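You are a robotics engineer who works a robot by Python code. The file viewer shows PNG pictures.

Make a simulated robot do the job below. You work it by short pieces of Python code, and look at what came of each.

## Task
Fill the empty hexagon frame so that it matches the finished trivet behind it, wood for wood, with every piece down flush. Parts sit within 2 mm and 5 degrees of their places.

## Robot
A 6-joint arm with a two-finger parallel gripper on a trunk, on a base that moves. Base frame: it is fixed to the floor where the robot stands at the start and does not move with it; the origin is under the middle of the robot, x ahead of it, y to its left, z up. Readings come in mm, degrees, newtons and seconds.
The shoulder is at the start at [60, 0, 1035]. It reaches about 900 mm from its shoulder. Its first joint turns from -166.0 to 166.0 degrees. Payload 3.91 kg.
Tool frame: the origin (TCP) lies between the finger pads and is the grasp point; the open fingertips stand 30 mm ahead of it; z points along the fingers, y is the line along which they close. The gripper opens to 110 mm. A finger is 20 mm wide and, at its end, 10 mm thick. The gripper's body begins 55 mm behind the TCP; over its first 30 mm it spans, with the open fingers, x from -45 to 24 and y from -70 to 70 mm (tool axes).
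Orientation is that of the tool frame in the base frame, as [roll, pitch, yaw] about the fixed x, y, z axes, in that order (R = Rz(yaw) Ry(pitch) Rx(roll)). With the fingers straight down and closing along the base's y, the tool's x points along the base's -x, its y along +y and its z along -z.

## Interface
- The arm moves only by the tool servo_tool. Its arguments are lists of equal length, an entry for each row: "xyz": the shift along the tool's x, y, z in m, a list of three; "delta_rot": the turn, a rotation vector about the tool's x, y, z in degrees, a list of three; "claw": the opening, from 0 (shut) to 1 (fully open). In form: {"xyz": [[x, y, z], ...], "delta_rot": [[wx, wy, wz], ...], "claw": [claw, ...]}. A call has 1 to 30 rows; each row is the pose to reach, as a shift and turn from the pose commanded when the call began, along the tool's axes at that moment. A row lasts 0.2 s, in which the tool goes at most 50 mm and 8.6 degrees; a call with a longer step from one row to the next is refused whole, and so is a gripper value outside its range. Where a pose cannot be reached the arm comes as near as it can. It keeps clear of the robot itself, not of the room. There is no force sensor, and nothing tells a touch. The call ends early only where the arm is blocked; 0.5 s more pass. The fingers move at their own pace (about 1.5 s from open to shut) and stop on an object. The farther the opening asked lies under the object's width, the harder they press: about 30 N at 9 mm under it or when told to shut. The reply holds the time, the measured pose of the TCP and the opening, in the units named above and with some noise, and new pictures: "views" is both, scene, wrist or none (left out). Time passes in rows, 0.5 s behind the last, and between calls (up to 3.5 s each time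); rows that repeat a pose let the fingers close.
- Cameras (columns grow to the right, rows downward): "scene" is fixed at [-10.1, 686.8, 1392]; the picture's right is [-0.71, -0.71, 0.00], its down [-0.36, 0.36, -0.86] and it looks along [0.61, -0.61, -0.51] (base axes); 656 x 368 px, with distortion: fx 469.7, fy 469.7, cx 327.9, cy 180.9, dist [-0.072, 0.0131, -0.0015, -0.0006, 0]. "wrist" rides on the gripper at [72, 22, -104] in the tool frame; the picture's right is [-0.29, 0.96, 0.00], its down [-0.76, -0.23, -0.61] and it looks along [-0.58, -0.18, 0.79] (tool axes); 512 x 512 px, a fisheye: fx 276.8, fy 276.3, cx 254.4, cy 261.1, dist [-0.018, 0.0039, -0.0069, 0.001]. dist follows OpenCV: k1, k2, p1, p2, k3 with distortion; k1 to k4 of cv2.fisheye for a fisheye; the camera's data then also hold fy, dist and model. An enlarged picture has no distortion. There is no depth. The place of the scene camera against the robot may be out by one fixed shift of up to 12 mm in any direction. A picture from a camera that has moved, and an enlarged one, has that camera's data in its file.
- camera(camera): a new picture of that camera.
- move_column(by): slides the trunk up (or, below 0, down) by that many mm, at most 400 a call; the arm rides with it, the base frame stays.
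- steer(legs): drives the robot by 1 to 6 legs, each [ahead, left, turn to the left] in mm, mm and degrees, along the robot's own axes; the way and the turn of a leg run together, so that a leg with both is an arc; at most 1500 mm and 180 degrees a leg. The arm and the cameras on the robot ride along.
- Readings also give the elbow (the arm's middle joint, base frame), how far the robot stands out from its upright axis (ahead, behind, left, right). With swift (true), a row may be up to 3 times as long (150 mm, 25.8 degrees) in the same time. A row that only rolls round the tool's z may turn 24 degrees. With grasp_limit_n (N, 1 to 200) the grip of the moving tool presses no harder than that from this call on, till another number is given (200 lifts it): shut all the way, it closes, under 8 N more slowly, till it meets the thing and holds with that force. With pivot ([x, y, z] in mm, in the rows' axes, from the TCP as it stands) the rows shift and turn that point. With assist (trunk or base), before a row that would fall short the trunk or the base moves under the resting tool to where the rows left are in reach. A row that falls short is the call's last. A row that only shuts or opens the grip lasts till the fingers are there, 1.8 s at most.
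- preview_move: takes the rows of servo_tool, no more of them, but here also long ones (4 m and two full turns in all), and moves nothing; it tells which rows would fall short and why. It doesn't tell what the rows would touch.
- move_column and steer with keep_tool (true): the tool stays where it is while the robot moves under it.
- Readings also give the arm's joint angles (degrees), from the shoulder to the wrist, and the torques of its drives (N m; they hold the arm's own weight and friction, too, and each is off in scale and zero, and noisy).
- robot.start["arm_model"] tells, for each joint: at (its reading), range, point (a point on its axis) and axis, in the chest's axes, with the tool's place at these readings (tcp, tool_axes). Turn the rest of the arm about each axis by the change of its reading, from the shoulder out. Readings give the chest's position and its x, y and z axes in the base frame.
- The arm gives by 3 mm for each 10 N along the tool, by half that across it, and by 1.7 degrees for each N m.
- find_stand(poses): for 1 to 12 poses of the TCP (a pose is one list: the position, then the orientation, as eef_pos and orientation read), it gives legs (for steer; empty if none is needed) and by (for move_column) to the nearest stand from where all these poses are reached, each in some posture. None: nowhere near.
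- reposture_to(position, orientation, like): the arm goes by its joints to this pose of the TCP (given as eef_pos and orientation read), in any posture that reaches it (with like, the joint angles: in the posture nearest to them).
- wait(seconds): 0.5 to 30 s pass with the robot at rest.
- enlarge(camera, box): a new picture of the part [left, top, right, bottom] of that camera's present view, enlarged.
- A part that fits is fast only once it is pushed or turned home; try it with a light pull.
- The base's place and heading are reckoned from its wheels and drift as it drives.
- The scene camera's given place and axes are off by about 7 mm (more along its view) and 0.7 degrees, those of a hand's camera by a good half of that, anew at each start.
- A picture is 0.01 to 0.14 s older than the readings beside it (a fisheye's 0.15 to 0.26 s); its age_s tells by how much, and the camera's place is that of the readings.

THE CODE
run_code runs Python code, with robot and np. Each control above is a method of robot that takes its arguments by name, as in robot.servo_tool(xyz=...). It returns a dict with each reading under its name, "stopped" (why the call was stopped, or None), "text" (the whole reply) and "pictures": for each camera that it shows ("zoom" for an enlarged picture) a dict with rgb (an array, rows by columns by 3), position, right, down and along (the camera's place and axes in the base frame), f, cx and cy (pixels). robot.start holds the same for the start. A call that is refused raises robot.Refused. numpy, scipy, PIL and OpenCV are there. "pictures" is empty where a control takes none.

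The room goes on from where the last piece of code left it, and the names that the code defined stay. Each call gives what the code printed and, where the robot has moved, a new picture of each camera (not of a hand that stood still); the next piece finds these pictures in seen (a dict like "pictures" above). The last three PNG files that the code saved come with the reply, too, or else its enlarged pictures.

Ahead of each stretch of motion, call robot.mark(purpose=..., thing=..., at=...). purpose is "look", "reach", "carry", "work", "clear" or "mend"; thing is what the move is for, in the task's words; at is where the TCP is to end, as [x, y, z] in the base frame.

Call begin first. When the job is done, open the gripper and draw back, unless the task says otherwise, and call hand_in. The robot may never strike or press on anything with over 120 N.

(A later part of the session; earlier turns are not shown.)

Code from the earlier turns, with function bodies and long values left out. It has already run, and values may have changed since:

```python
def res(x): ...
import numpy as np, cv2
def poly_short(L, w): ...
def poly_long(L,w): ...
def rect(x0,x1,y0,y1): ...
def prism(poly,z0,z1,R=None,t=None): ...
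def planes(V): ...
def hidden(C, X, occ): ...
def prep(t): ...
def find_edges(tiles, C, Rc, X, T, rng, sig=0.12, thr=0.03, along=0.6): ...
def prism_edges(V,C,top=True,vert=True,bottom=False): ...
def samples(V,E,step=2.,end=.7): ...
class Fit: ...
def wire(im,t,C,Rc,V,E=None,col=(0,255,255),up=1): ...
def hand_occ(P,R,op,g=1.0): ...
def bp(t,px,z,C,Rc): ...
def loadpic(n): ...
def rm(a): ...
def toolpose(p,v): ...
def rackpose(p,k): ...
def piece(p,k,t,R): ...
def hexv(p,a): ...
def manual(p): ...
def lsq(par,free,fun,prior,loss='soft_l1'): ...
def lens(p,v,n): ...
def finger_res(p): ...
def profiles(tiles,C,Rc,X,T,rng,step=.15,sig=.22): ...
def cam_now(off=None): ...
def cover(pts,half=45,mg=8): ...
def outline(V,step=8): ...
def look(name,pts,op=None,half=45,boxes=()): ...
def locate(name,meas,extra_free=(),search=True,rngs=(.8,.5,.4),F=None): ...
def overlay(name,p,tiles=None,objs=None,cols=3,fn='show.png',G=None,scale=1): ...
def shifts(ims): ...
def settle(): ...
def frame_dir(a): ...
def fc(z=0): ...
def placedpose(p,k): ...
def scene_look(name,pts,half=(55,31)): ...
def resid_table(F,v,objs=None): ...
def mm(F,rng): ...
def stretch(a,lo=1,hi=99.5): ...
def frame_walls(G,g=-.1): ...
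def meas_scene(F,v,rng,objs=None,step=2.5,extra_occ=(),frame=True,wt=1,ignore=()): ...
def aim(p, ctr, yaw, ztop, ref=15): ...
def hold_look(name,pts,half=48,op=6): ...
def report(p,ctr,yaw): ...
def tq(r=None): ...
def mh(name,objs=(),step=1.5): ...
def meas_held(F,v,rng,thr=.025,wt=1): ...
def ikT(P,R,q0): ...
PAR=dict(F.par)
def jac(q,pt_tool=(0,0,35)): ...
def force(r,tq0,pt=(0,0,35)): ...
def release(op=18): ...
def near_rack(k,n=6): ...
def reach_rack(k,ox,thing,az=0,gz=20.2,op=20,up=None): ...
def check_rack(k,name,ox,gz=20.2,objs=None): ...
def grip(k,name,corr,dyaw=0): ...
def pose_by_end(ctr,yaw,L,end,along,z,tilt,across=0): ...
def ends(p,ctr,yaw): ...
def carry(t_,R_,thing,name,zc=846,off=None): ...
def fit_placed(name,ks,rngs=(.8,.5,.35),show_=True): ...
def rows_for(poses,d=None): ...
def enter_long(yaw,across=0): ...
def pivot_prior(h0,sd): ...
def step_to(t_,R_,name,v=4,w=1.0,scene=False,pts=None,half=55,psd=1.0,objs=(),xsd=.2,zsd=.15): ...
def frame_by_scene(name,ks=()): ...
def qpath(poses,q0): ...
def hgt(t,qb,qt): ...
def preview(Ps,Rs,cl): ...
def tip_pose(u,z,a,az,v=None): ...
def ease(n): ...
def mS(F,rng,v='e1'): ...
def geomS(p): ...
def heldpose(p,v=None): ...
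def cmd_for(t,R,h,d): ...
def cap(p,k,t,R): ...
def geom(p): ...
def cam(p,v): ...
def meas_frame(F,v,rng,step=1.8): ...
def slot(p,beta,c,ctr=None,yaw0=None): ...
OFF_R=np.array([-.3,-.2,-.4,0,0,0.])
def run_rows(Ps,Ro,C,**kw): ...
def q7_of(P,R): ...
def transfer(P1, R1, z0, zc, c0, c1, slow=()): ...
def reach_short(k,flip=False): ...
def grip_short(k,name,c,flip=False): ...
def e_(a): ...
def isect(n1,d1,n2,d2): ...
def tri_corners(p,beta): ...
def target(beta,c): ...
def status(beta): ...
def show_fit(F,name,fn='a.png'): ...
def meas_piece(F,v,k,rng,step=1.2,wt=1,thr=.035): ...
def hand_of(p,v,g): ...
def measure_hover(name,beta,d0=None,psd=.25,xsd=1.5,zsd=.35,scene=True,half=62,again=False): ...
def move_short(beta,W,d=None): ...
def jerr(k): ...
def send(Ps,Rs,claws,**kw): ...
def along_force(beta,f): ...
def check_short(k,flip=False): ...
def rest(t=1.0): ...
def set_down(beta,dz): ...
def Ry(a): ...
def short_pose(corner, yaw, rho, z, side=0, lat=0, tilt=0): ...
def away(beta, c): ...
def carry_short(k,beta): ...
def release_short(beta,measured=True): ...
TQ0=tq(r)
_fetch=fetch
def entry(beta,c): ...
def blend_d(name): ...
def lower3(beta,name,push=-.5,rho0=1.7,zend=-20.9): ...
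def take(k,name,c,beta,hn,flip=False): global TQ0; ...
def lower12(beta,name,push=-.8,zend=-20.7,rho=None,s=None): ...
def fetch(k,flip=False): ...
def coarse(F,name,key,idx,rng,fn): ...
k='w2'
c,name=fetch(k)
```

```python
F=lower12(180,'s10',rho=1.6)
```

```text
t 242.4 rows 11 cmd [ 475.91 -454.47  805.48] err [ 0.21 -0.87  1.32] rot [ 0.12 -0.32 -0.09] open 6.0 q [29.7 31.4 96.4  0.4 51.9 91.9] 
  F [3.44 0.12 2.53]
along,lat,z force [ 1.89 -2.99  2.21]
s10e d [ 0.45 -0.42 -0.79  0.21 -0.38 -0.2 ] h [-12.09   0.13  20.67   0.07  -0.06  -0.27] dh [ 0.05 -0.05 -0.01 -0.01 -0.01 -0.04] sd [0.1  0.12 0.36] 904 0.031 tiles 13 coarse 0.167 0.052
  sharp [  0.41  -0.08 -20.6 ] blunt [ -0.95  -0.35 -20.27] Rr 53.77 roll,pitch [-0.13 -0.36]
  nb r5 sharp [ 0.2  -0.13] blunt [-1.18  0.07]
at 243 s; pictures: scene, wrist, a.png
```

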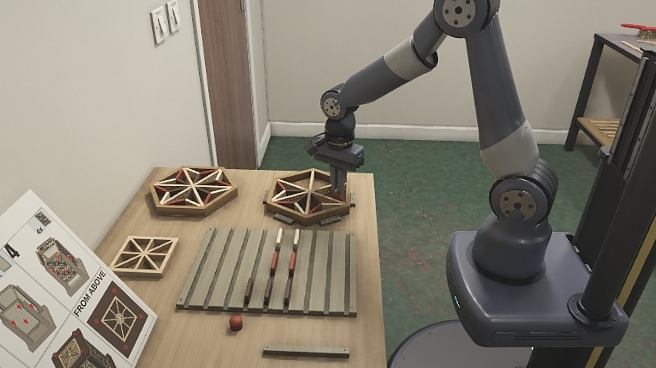

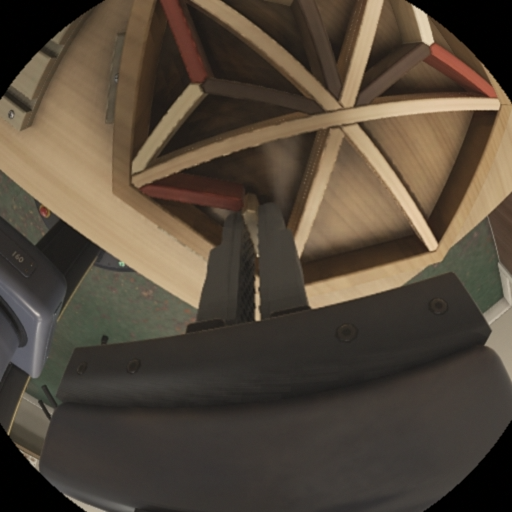

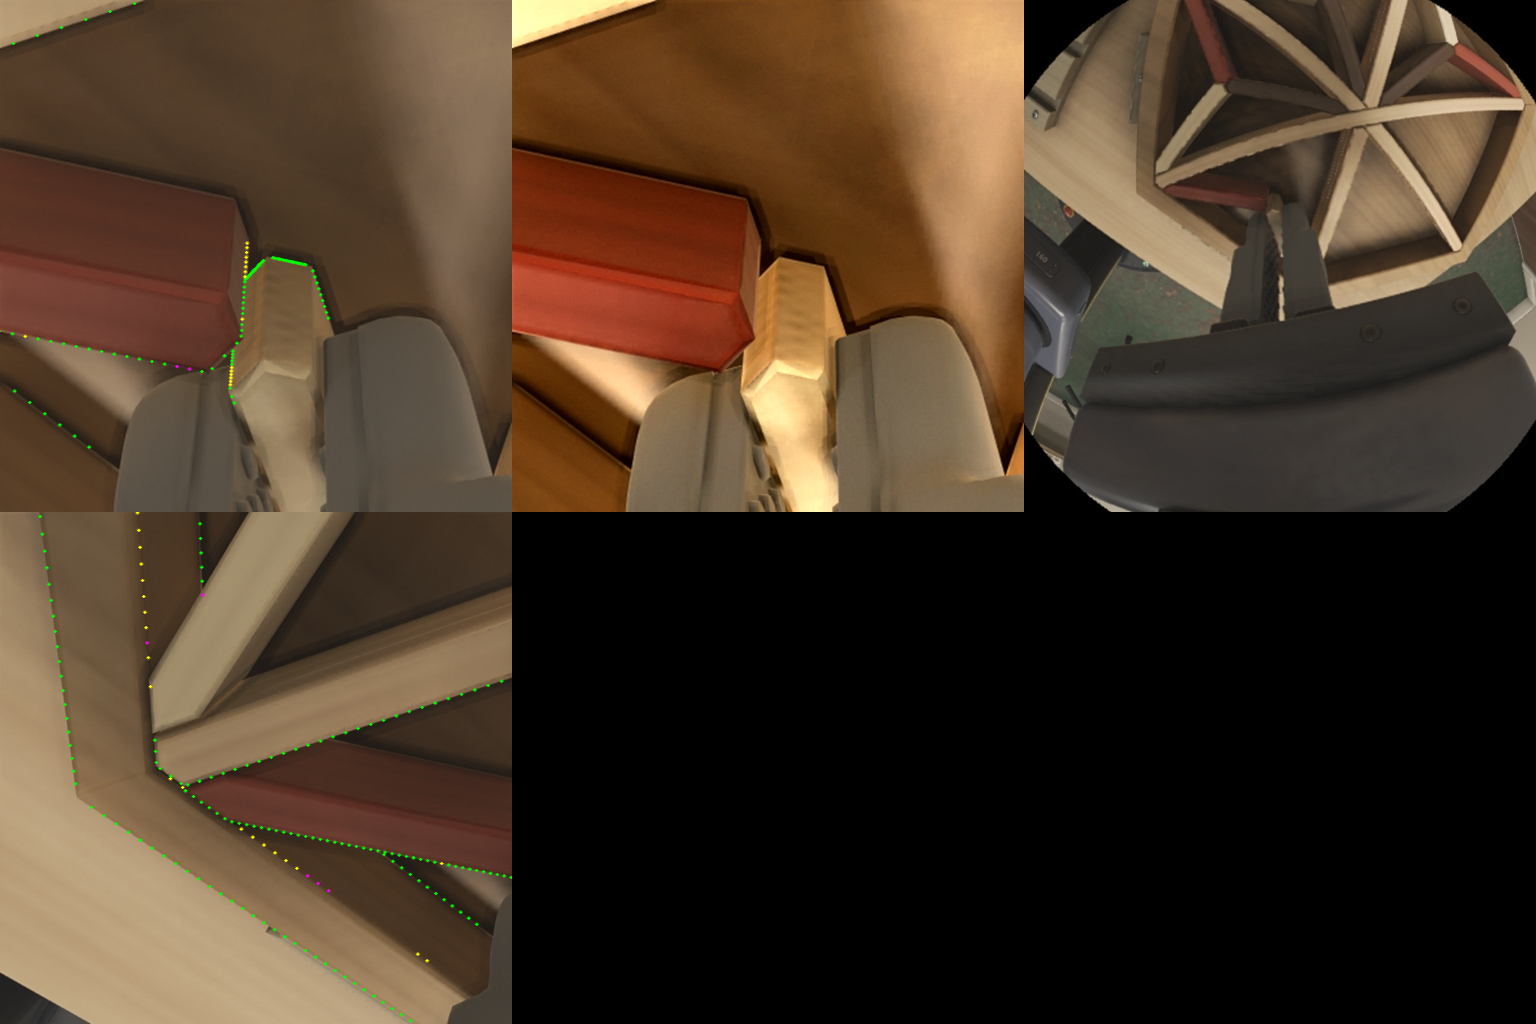

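```python
release_short(180)
k='d3';c,name=fetch(k)
```

```text
t 243.6 rows 1 cmd [ 475.91 -454.47  805.48] err [-0.76 -1.35 -0.58] rot [0.06 0.18 0.01] open 9.6 q [29.6 31.6 96.4  0.1 52.2 92.1] 
  F after [ 1.08 -0.27 -0.69]
t 247.5 rows 19 cmd [558.81 -97.02 805.69] err [ 0.15 -1.63  0.61] rot [ 0.    0.1  -0.12] open 17.7 q [-18.6  39.1  83.    0.2  58.  110.4] 
g_d3 off [-0.36  0.12 -0.1   0.03 -0.06 -0.09] sd [0.06 0.15 0.14 0.14 0.12 0.08] n,med 124 0.025 ('coarse', array([-0.4, -0.4,  0.8,  0. ]), np.float64(0.252), np.float64(0.067))
corr [ 0.41  0.58 -0.7 ]
at 248 s; pictures: scene, wrist, a.png, b.png
```

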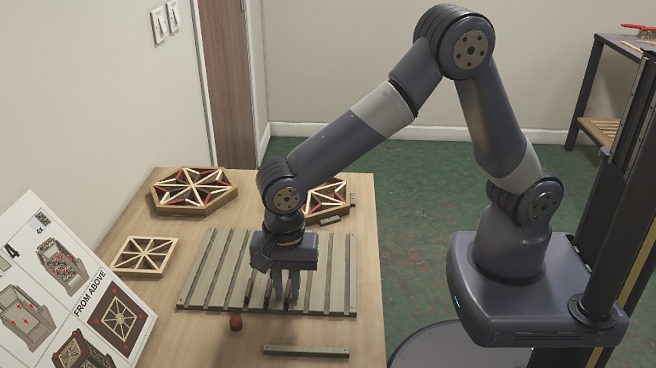

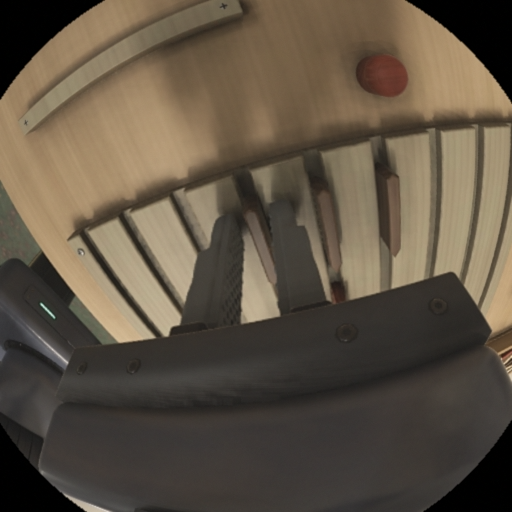

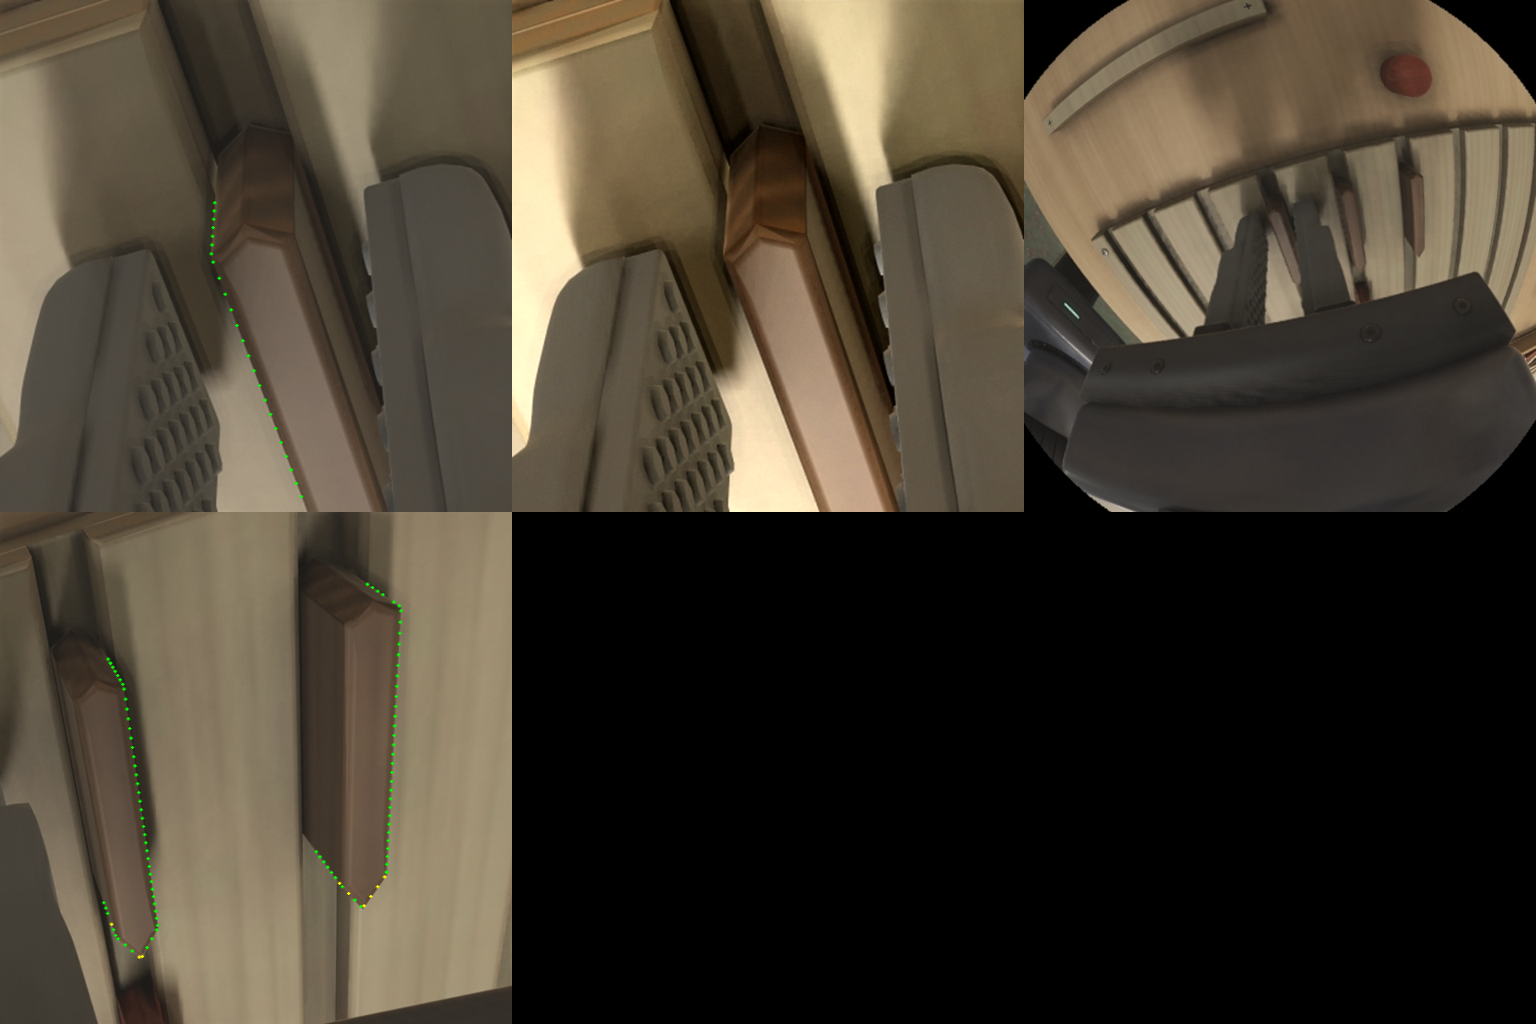

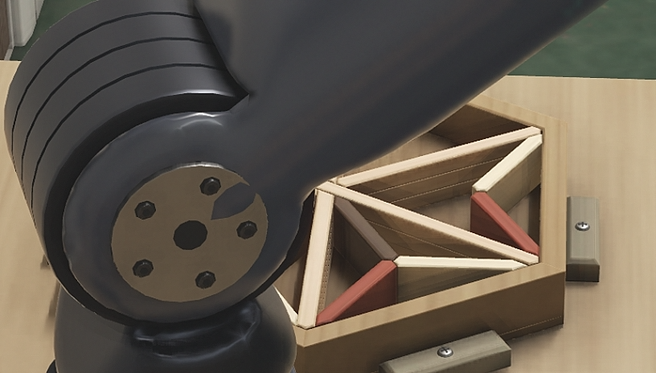

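```python
F=take(k,name,c,180,'s11')
```

```text
t 248.8 rows 1 cmd [558.81 -97.02 805.69] err [ 0.04 -1.    1.11] rot [ 0.    0.1  -0.12] open 6.1 q [-18.7  39.1  83.    0.1  58.1 110.5] 
t 252.7 rows 18 cmd [ 500.66 -441.5   832.46] err [ 1.41 -1.15 -0.46] rot [-0.   -0.   -0.15] open 6.1 q [ 25.5  32.9  88.3  -2.1  63.3 -22.5] 
s11 d [ 0.58 -0.18 -1.15 -0.07  0.21 -0.21] h [-13.34   0.26  21.43   0.06  -0.09  -0.15] dh [-1.11  0.08  0.53 -0.06 -0.09  0.07] sd [0.07 0.12 0.22] 899 0.035 tiles 10 coarse 0.184 0.06
  sharp [ 0.39 -0.01  2.2 ] blunt [-0.82 -0.48  6.78] Rr 53.43 roll,pitch [ 0.02 -5.01]
  nb r5 sharp [0.41 0.09] blunt [-0.81  0.1 ]
  nb w2 sharp [ 0.3 -0.1] blunt [-1.    0.25]
at 253 s; pictures: scene, wrist, a.png
```

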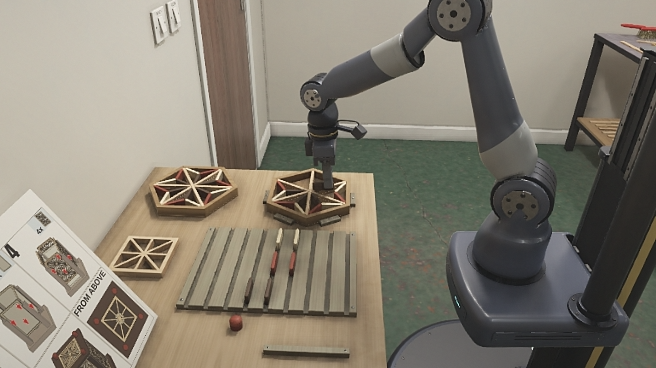

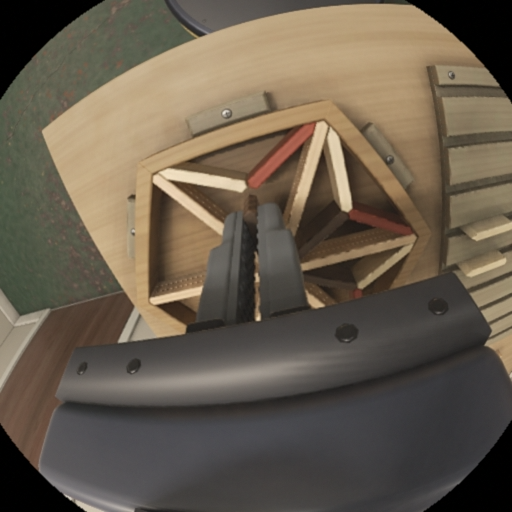

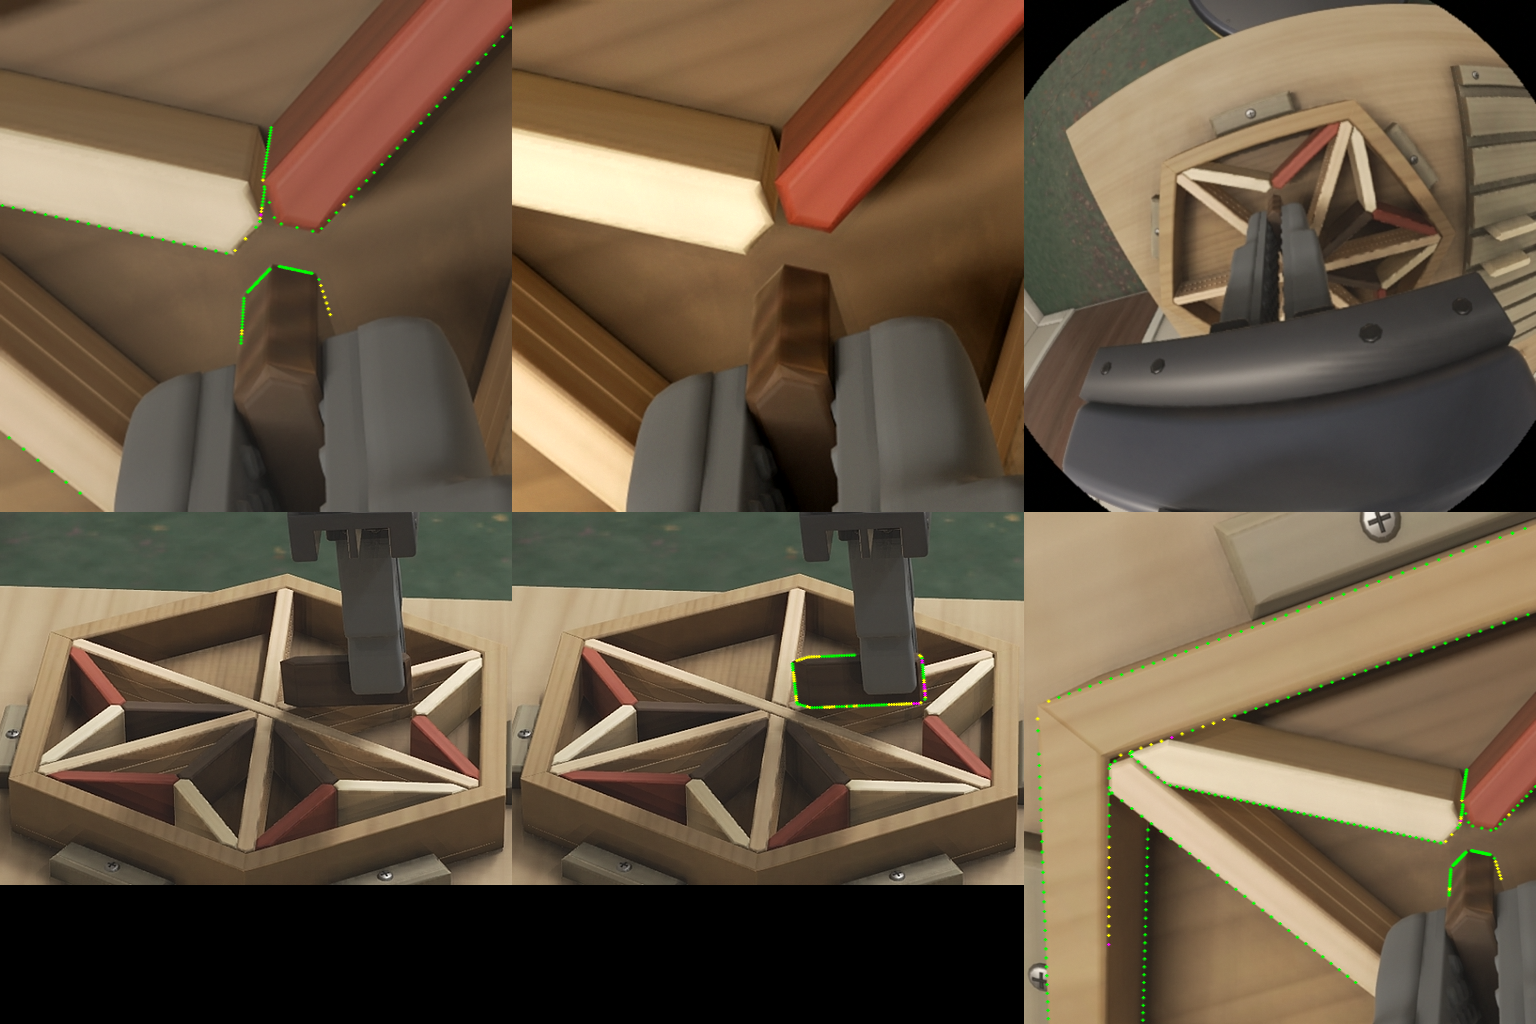

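```python
def lower3(beta,name,push=-.4,rho0=1.7,zend=-20.9):
    f=move_short(beta,[(rho0,1,0,0,5),(rho0,-.9,0,0,5),(rho0-.3,-3.3,0,0,5),(.4,-3.9,0,0,5),(push,-4.1,0,0,5),(push,-4.5,0,0,3.4),(push+.1,-5.1,0,0,1.6),(push+.2,-5.7,0,0,.6),(push+.2,-5.9,0,0,.4)])
    r=rest(.5);f=along_force(beta,force(r,TQ0));print('entered: along,lat,z force',f)
    if f[2]>3.5 or np.linalg.norm(f)>5:
        r=rest(.5);print('HOLD',along_force(beta,force(r,TQ0)))
        F=measure_hover(name+'b',beta,PAR['d_'+name],xsd=.15,zsd=.1,psd=.8);status(beta);show_fit(F,name+'b');return F
    p=push+.4
    f=move_short(beta,[(p,-9,0,0,.1),(p,-14,0,0,0),(p,-18,0,0,0),(p,-20,0,0,0),(p,zend+.1,0,0,0),(p,zend,0,0,0)],blend_d(name))
    r=rest(.6);print('along,lat,z force',along_force(beta,force(r,TQ0)))
    F=measure_hover(name+'e',beta,PAR['d_'+name],xsd=.15,zsd=.1,psd=.4,scene=False);status(beta);show_fit(F,name+'e');return F
F=lower3(180,'s11',rho0=1.8)
```

```text
t 255.1 rows 9 cmd [ 497.75 -441.84  821.34] err [ 0.41 -0.52  1.46] rot [0.17 0.31 0.04] open 6.1 q [ 26.7  31.7  92.3   0.1  56.7 -25.4] 
  F [-0.63  0.15  2.98]
entered: along,lat,z force [ 0.44 -0.02  1.69]
t 257.3 rows 6 cmd [ 497.26 -441.84  806.09] err [ 0.5  -0.83  1.11] rot [ 0.27  0.21 -0.06] open 6.1 q [ 26.8  33.1  93.5   0.4  53.7 -25.6] 
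  F [-0.51  0.42  3.35]
along,lat,z force [ 0.17 -0.09  1.95]
s11e d [-0.37  0.37 -0.86  0.13  0.41 -0.17] h [-13.34   0.26  21.43   0.06  -0.09  -0.15] dh [0. 0. 0. 0. 0. 0.] sd [0.15 0.14 0.4 ] 583 0.033 tiles 9 coarse 0.152 0.052
  sharp [  1.39  -0.4  -20.72] blunt [  0.19  -0.28 -20.53] Rr 53.61 roll,pitch [-0.2  -0.21]
  nb r5 sharp [0.56 0.18] blunt [-0.93 -0.59]
  nb w2 sharp [ 0.55 -0.15] blunt [-0.94  0.03]
at 258 s; pictures: scene, wrist, a.png
```

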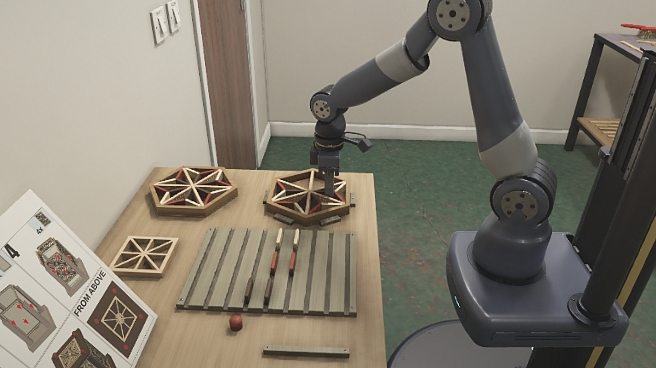

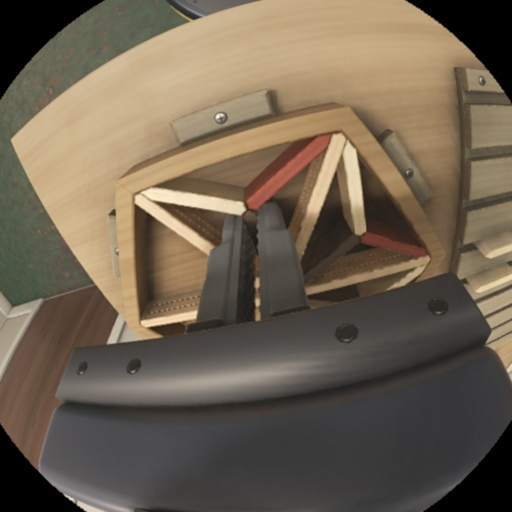

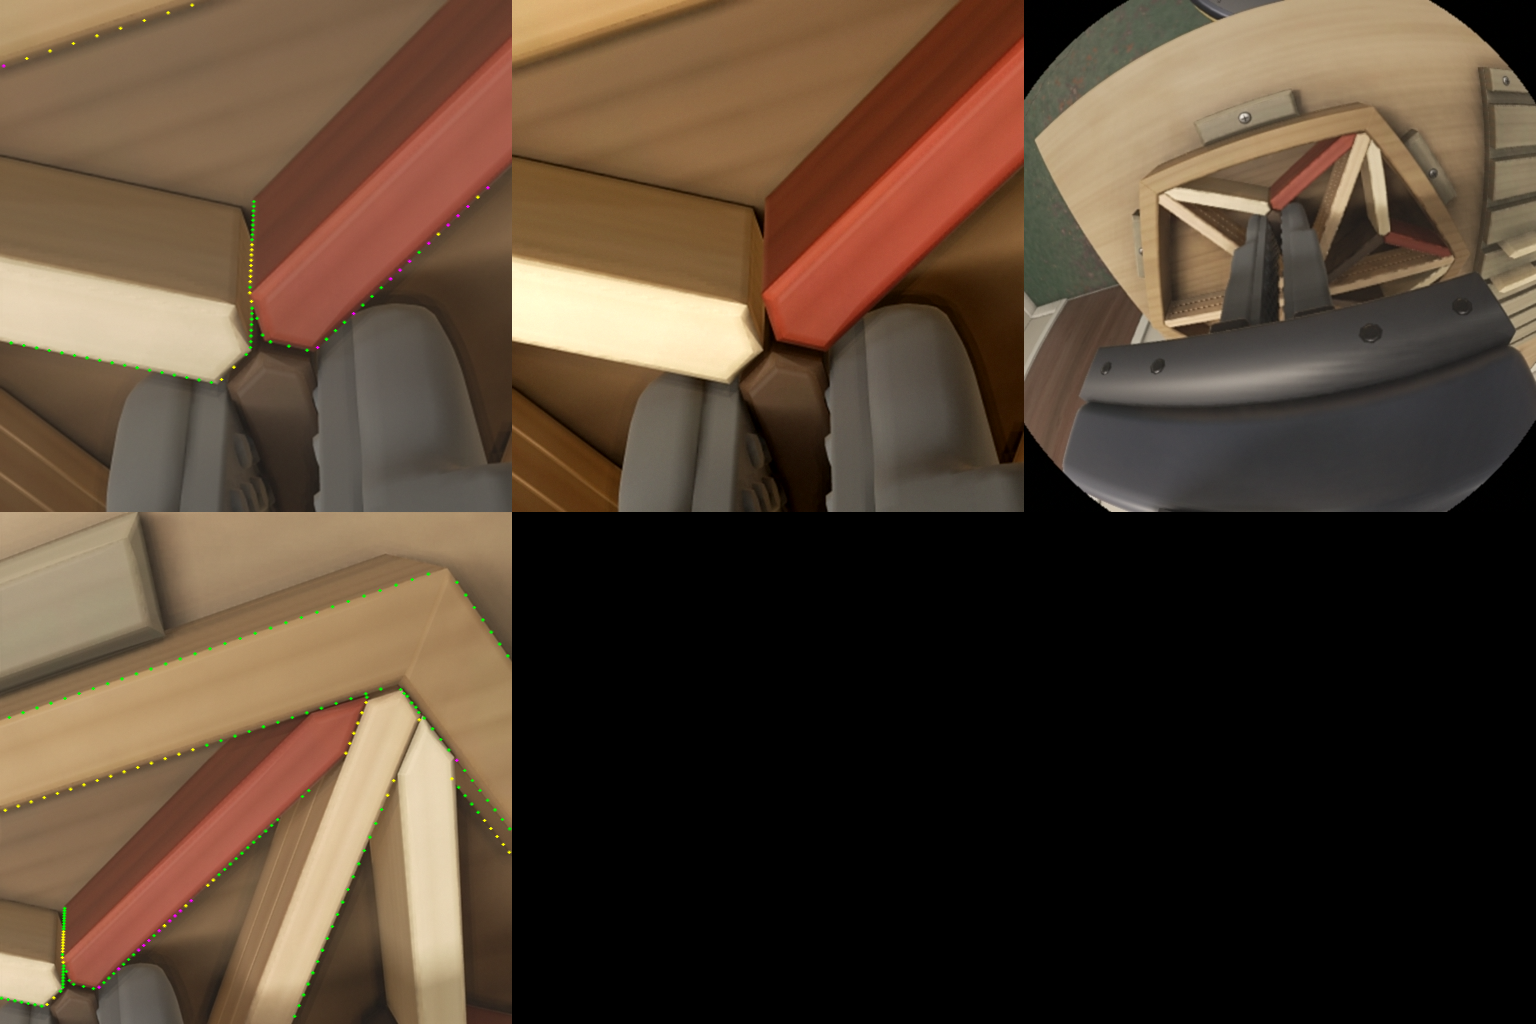

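```python
def fetch(k,flip=False):
    base={'d':-.8,'r':-.6,'w':-1.5}[k[0]]
    OFF_R[:3]=[.1,.9,-.8] if flip else [base+.22*int(k[1]),{'d':.6,'r':1.,'w':.4}[k[0]],-.7];return _fetch(k,flip)
release_short(180)
k='w3';c,name=fetch(k)
```

```text
t 258.6 rows 1 cmd [ 497.26 -441.84  806.09] err [ 0.43 -0.9   1.21] rot [ 0.27  0.31 -0.06] open 9.7 q [ 26.8  33.1  93.4   0.3  53.7 -25.6] 
  F after [-0.05 -0.06  2.41]
t 262.9 rows 21 cmd [ 559.26 -250.79  805.59] err [ 1.33 -1.92  0.21] rot [ 0.2   0.1  -0.12] open 17.7 q [ 0.3 35.7 89.2  0.3 55.1 91.4] 
g_w3 off [-0.27  0.01 -1.33  0.12  0.03 -0.16] sd [0.07 0.07 0.12 0.1  0.14 0.03] n,med 182 0.042 ('coarse', array([ 0.8, -0.4, -0.8,  0. ]), np.float64(0.24), np.float64(0.06))
corr [-0.57  0.39  0.63]
at 263 s; pictures: scene, wrist, a.png, b.png
```

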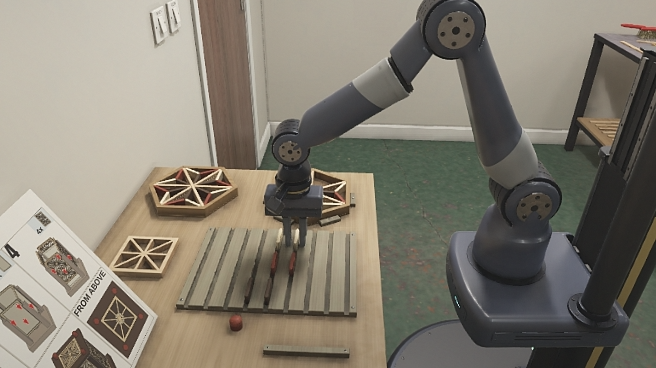

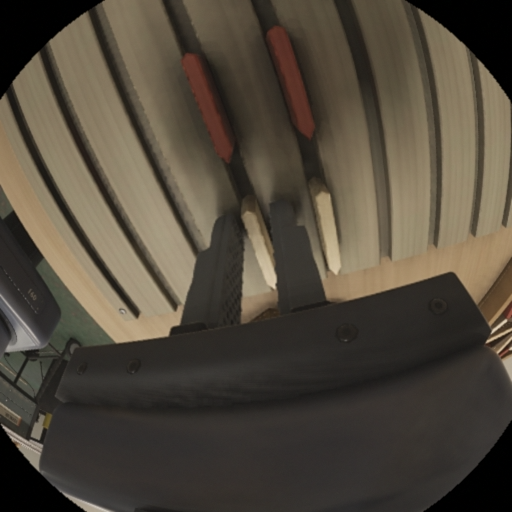

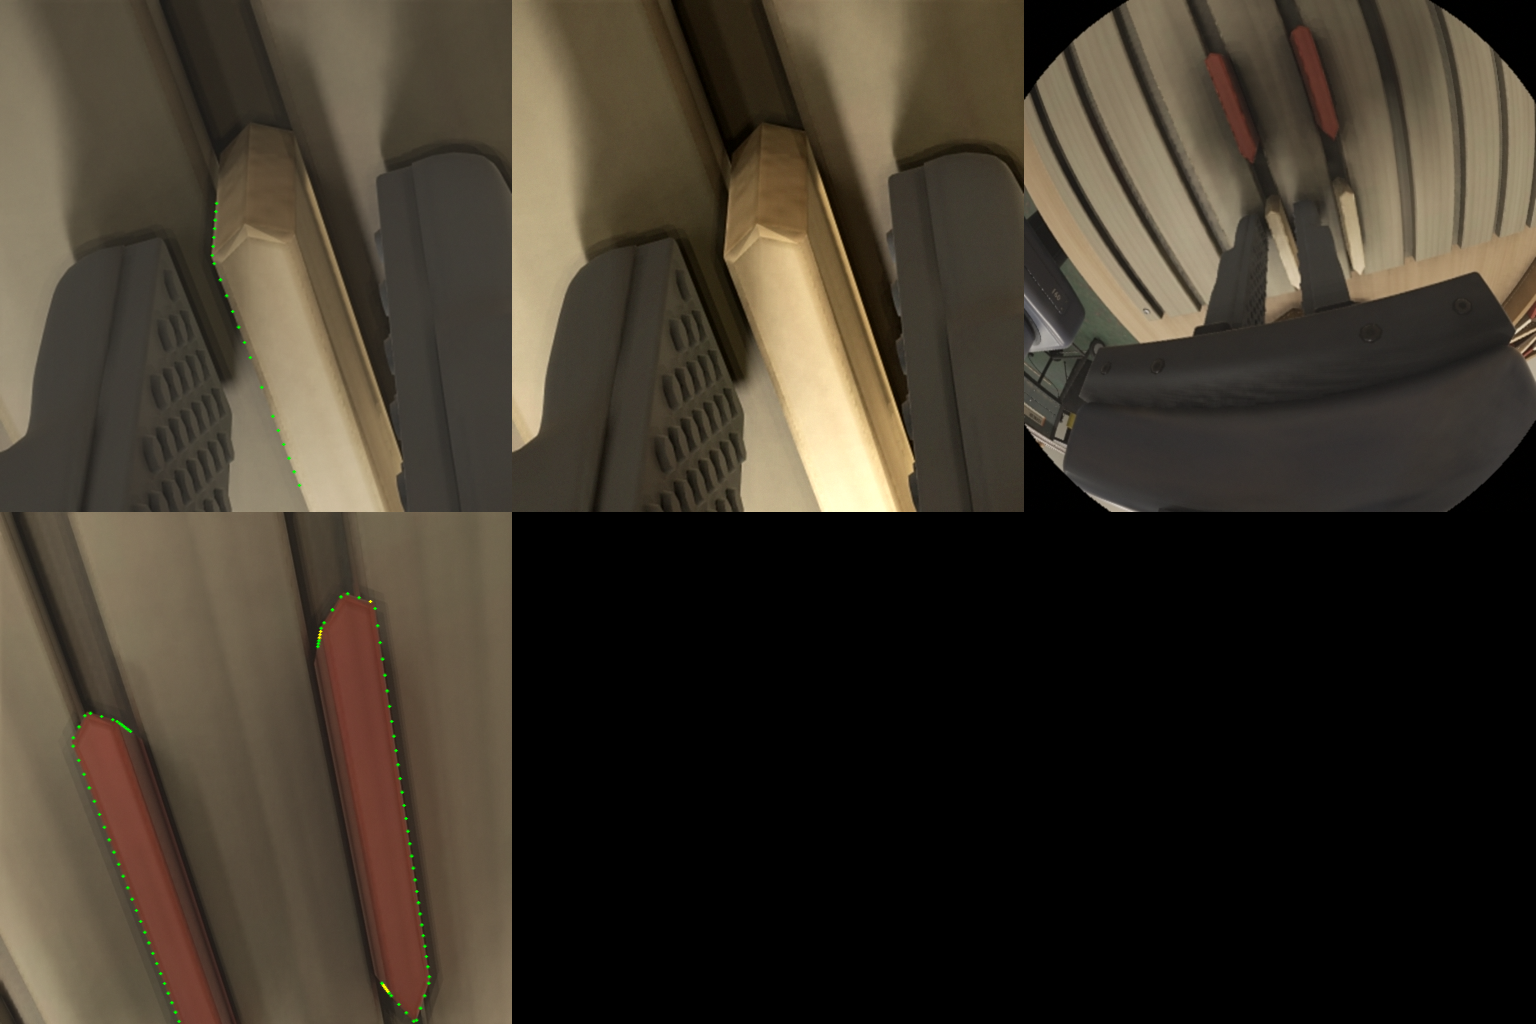

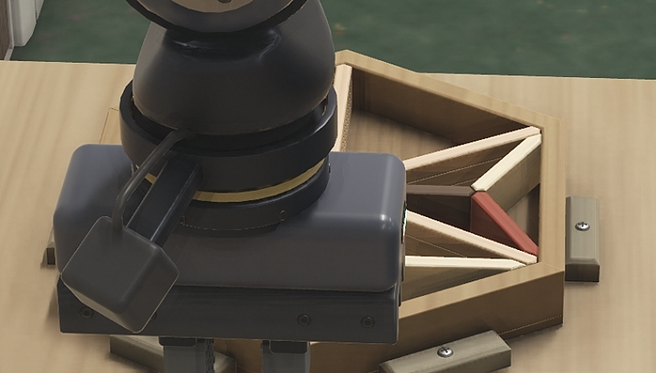

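```python
F=take(k,name,c,240,'s12')
```

```text
t 264.2 rows 1 cmd [ 559.26 -250.79  805.59] err [-0.15 -2.07 -0.59] rot [ 0.2   0.1  -0.12] open 6.2 q [ 0.3 35.7 89.3  0.2 55.  91.4] 
t 267.1 rows 14 cmd [ 519.86 -504.36  827.91] err [ 0.12 -1.78  0.79] rot [-0.1   0.07  0.  ] open 6.2 q [32.4 37.  82.1  0.1 60.8 29.6] 
s12 d [-0.3  -0.14 -0.17  0.08  0.09 -0.15] h [-12.73   0.09  19.44   0.1   -0.07  -0.29] dh [-0.28 -0.09 -0.1  -0.02 -0.07 -0.07] sd [0.14 0.27 0.24] 1010 0.04 tiles 13 coarse 0.151 0.046
  sharp [2.11 0.52 3.92] blunt [1.44 0.32 3.91] Rr 53.08 roll,pitch [-0.07  0.01]
at 268 s; pictures: scene, wrist, a.png
```

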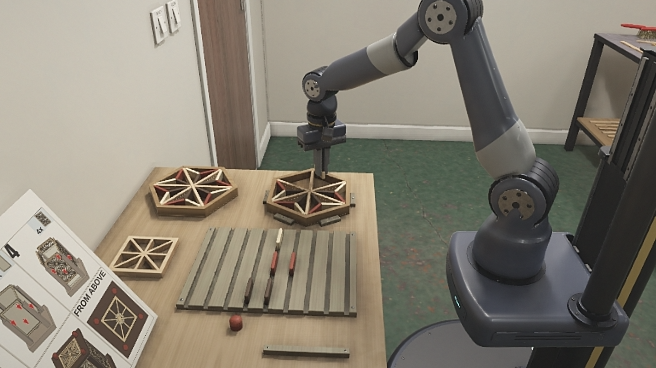

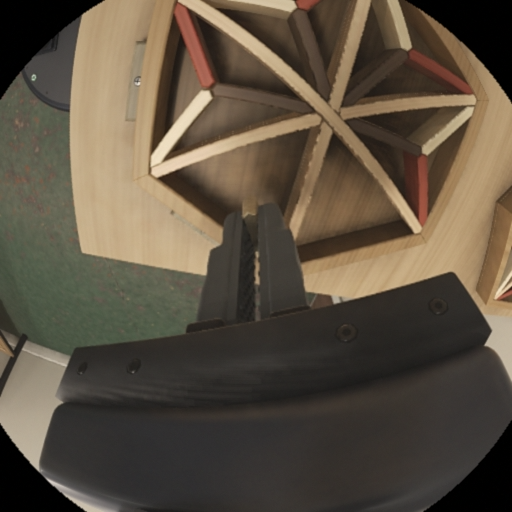

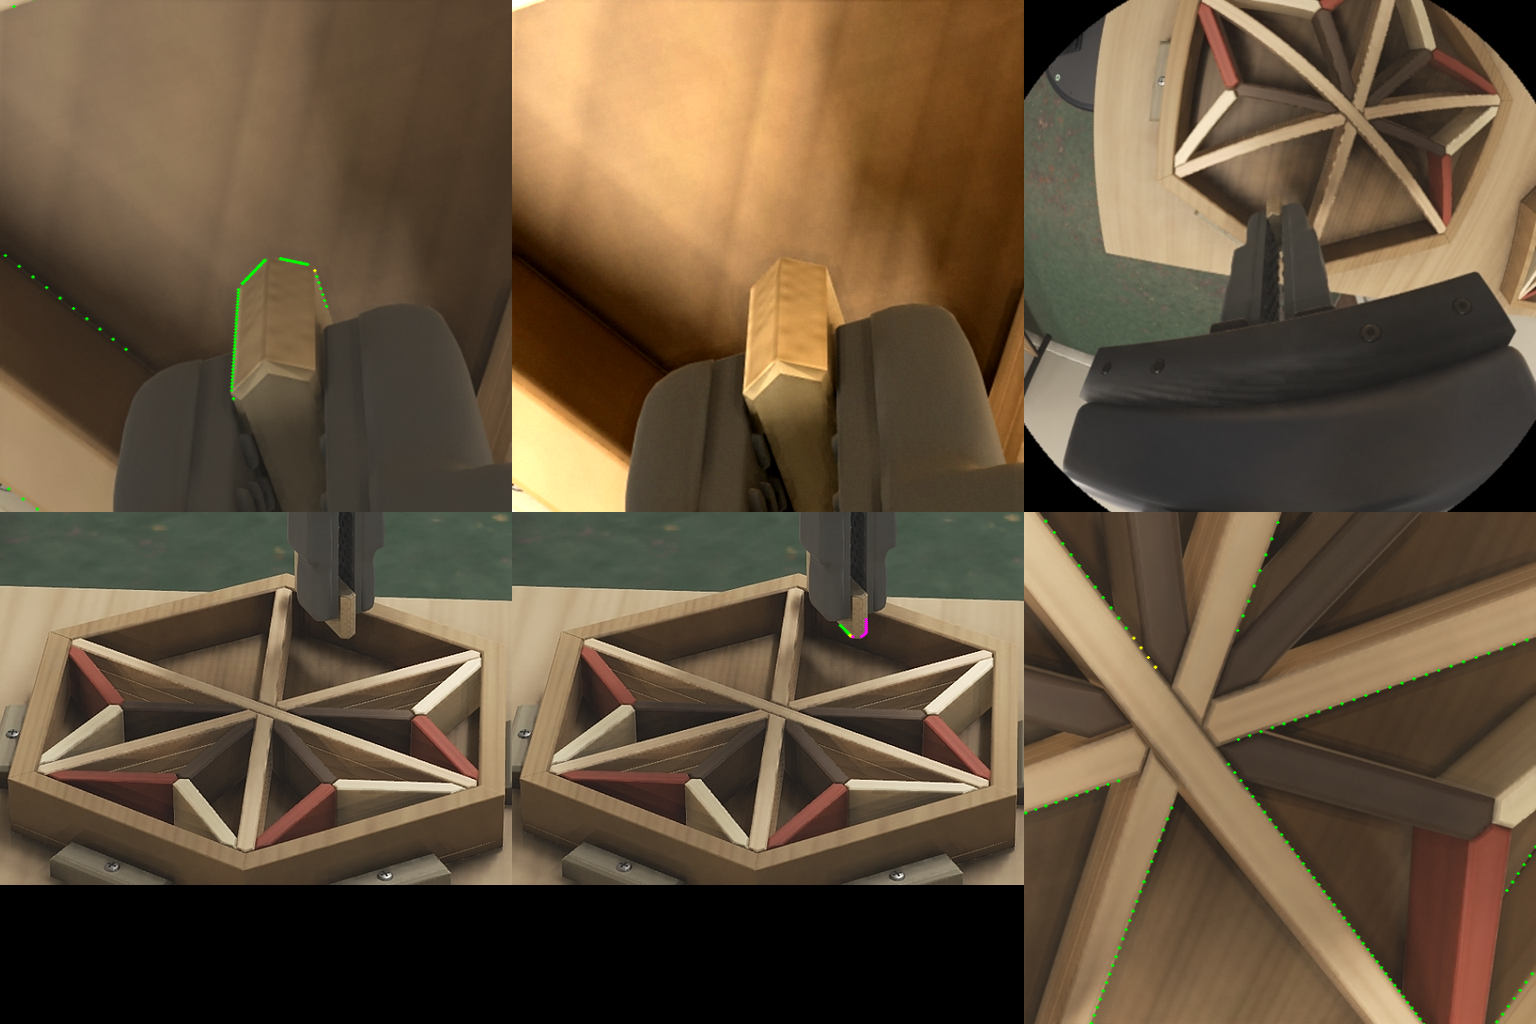

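```python
F=lower12(240,'s12',rho=2.0)
```

```text
t 270.1 rows 11 cmd [ 521.67 -506.69  803.81] err [-0.16 -0.15  0.99] rot [-0.07  0.   -0.21] open 6.2 q [32.4 39.5 82.8  0.1 57.6 29.5] 
  F [-0.32  0.47 -0.62]
along,lat,z force [0.75 0.28 0.11]
s12e d [-0.42  0.74 -0.89  0.22  0.02 -0.36] h [-12.75   0.08  19.38   0.05  -0.3   -0.3 ] dh [-0.02 -0.02 -0.07 -0.06 -0.23 -0.02] sd [0.09 0.12 0.34] 841 0.038 tiles 12 coarse 0.172 0.05
  sharp [  0.23  -0.13 -20.79] blunt [ -0.61  -0.41 -20.93] Rr 53.25 roll,pitch [-0.18  0.14]
at 271 s; pictures: scene, wrist, a.png
```

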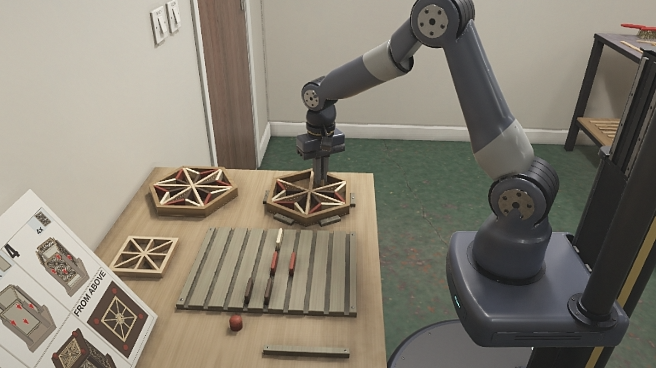

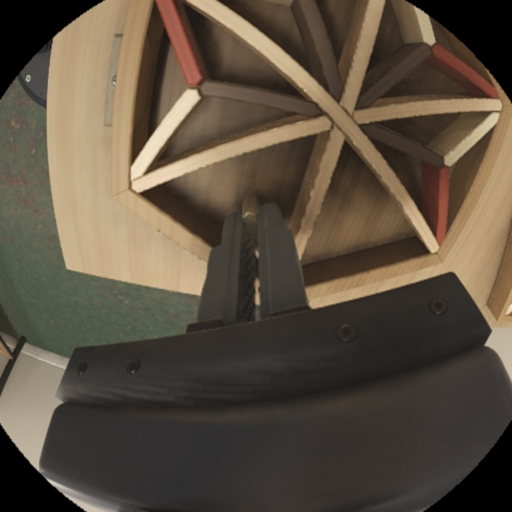

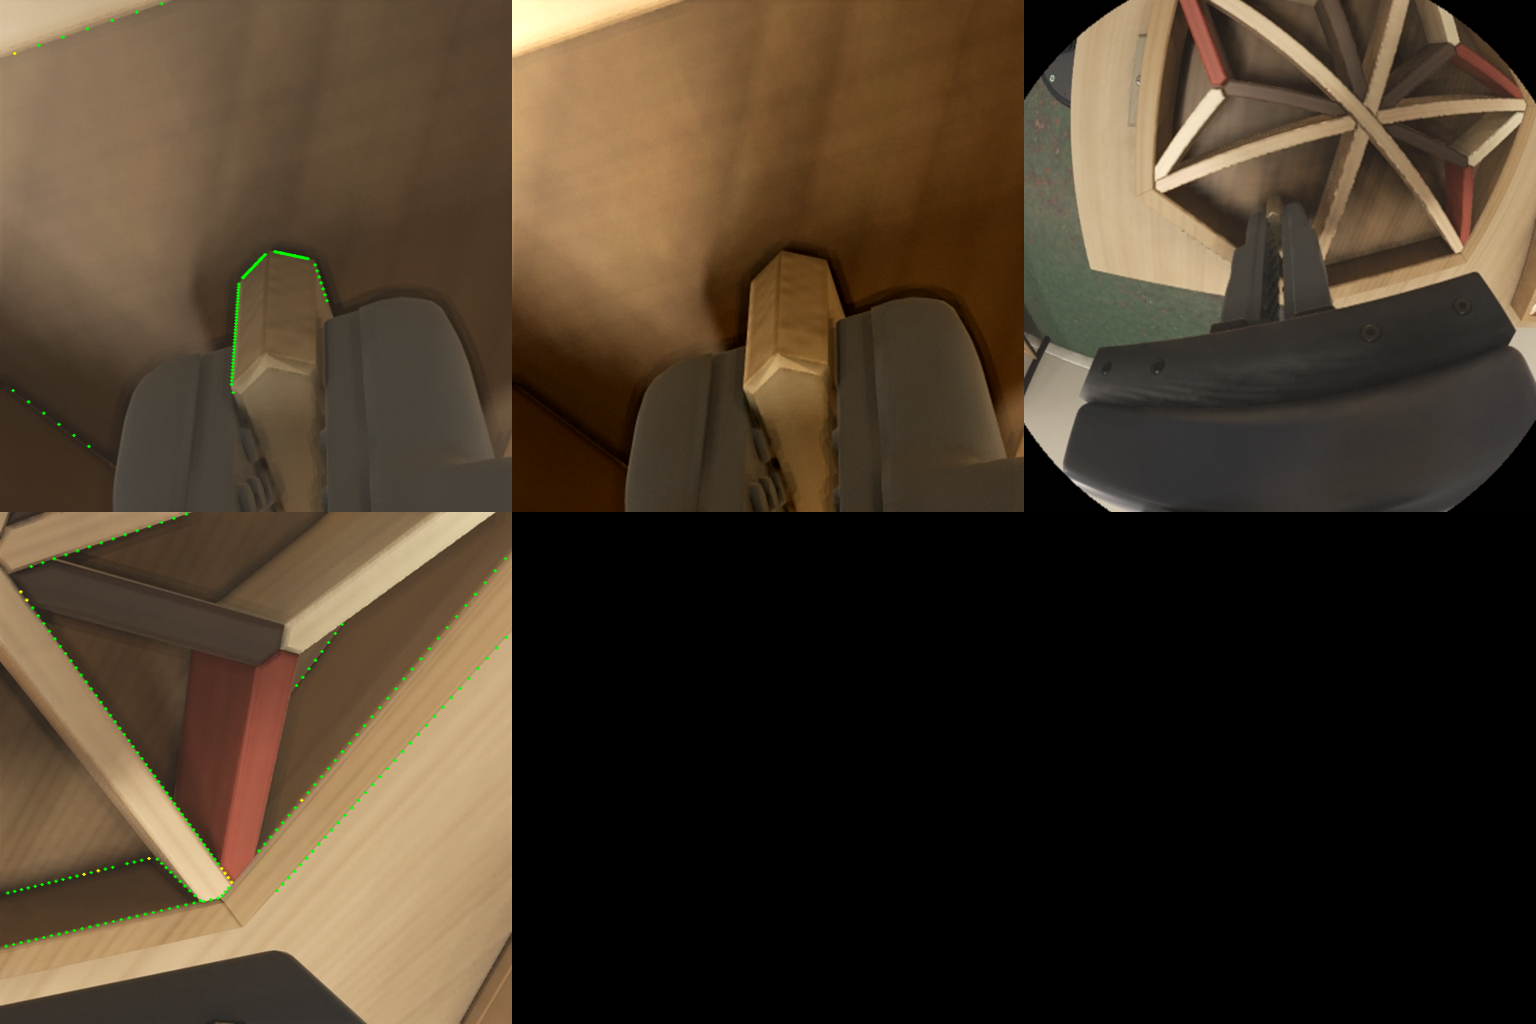

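```python
release_short(240)
k='r3';c,name=fetch(k)
```

```text
t 271.6 rows 1 cmd [ 521.67 -506.69  803.81] err [ 0.   -0.57  0.89] rot [ 0.02  0.05 -0.21] open 9.6 q [32.5 39.6 82.7  0.1 57.7 29.5] 
  F after [ 0.21 -0.25 -0.67]
t 275.3 rows 18 cmd [ 558.58 -174.36  805.59] err [-0.7  -0.97  0.11] rot [0.1  0.1  0.18] open 17.8 q [ -9.5  36.5  87.9   0.1  55.7 101.1] 
g_r3 off [-1.45  0.26 -1.22 -0.01  0.01  0.  ] sd [0.05 0.11 0.14 0.11 0.12 0.04] n,med 174 0.021 ('coarse', array([-1.6, -0.8,  0. ,  0. ]), np.float64(0.199), np.float64(0.053))
corr [1.51 0.74 0.52]
at 276 s; pictures: scene, wrist, a.png, b.png
```

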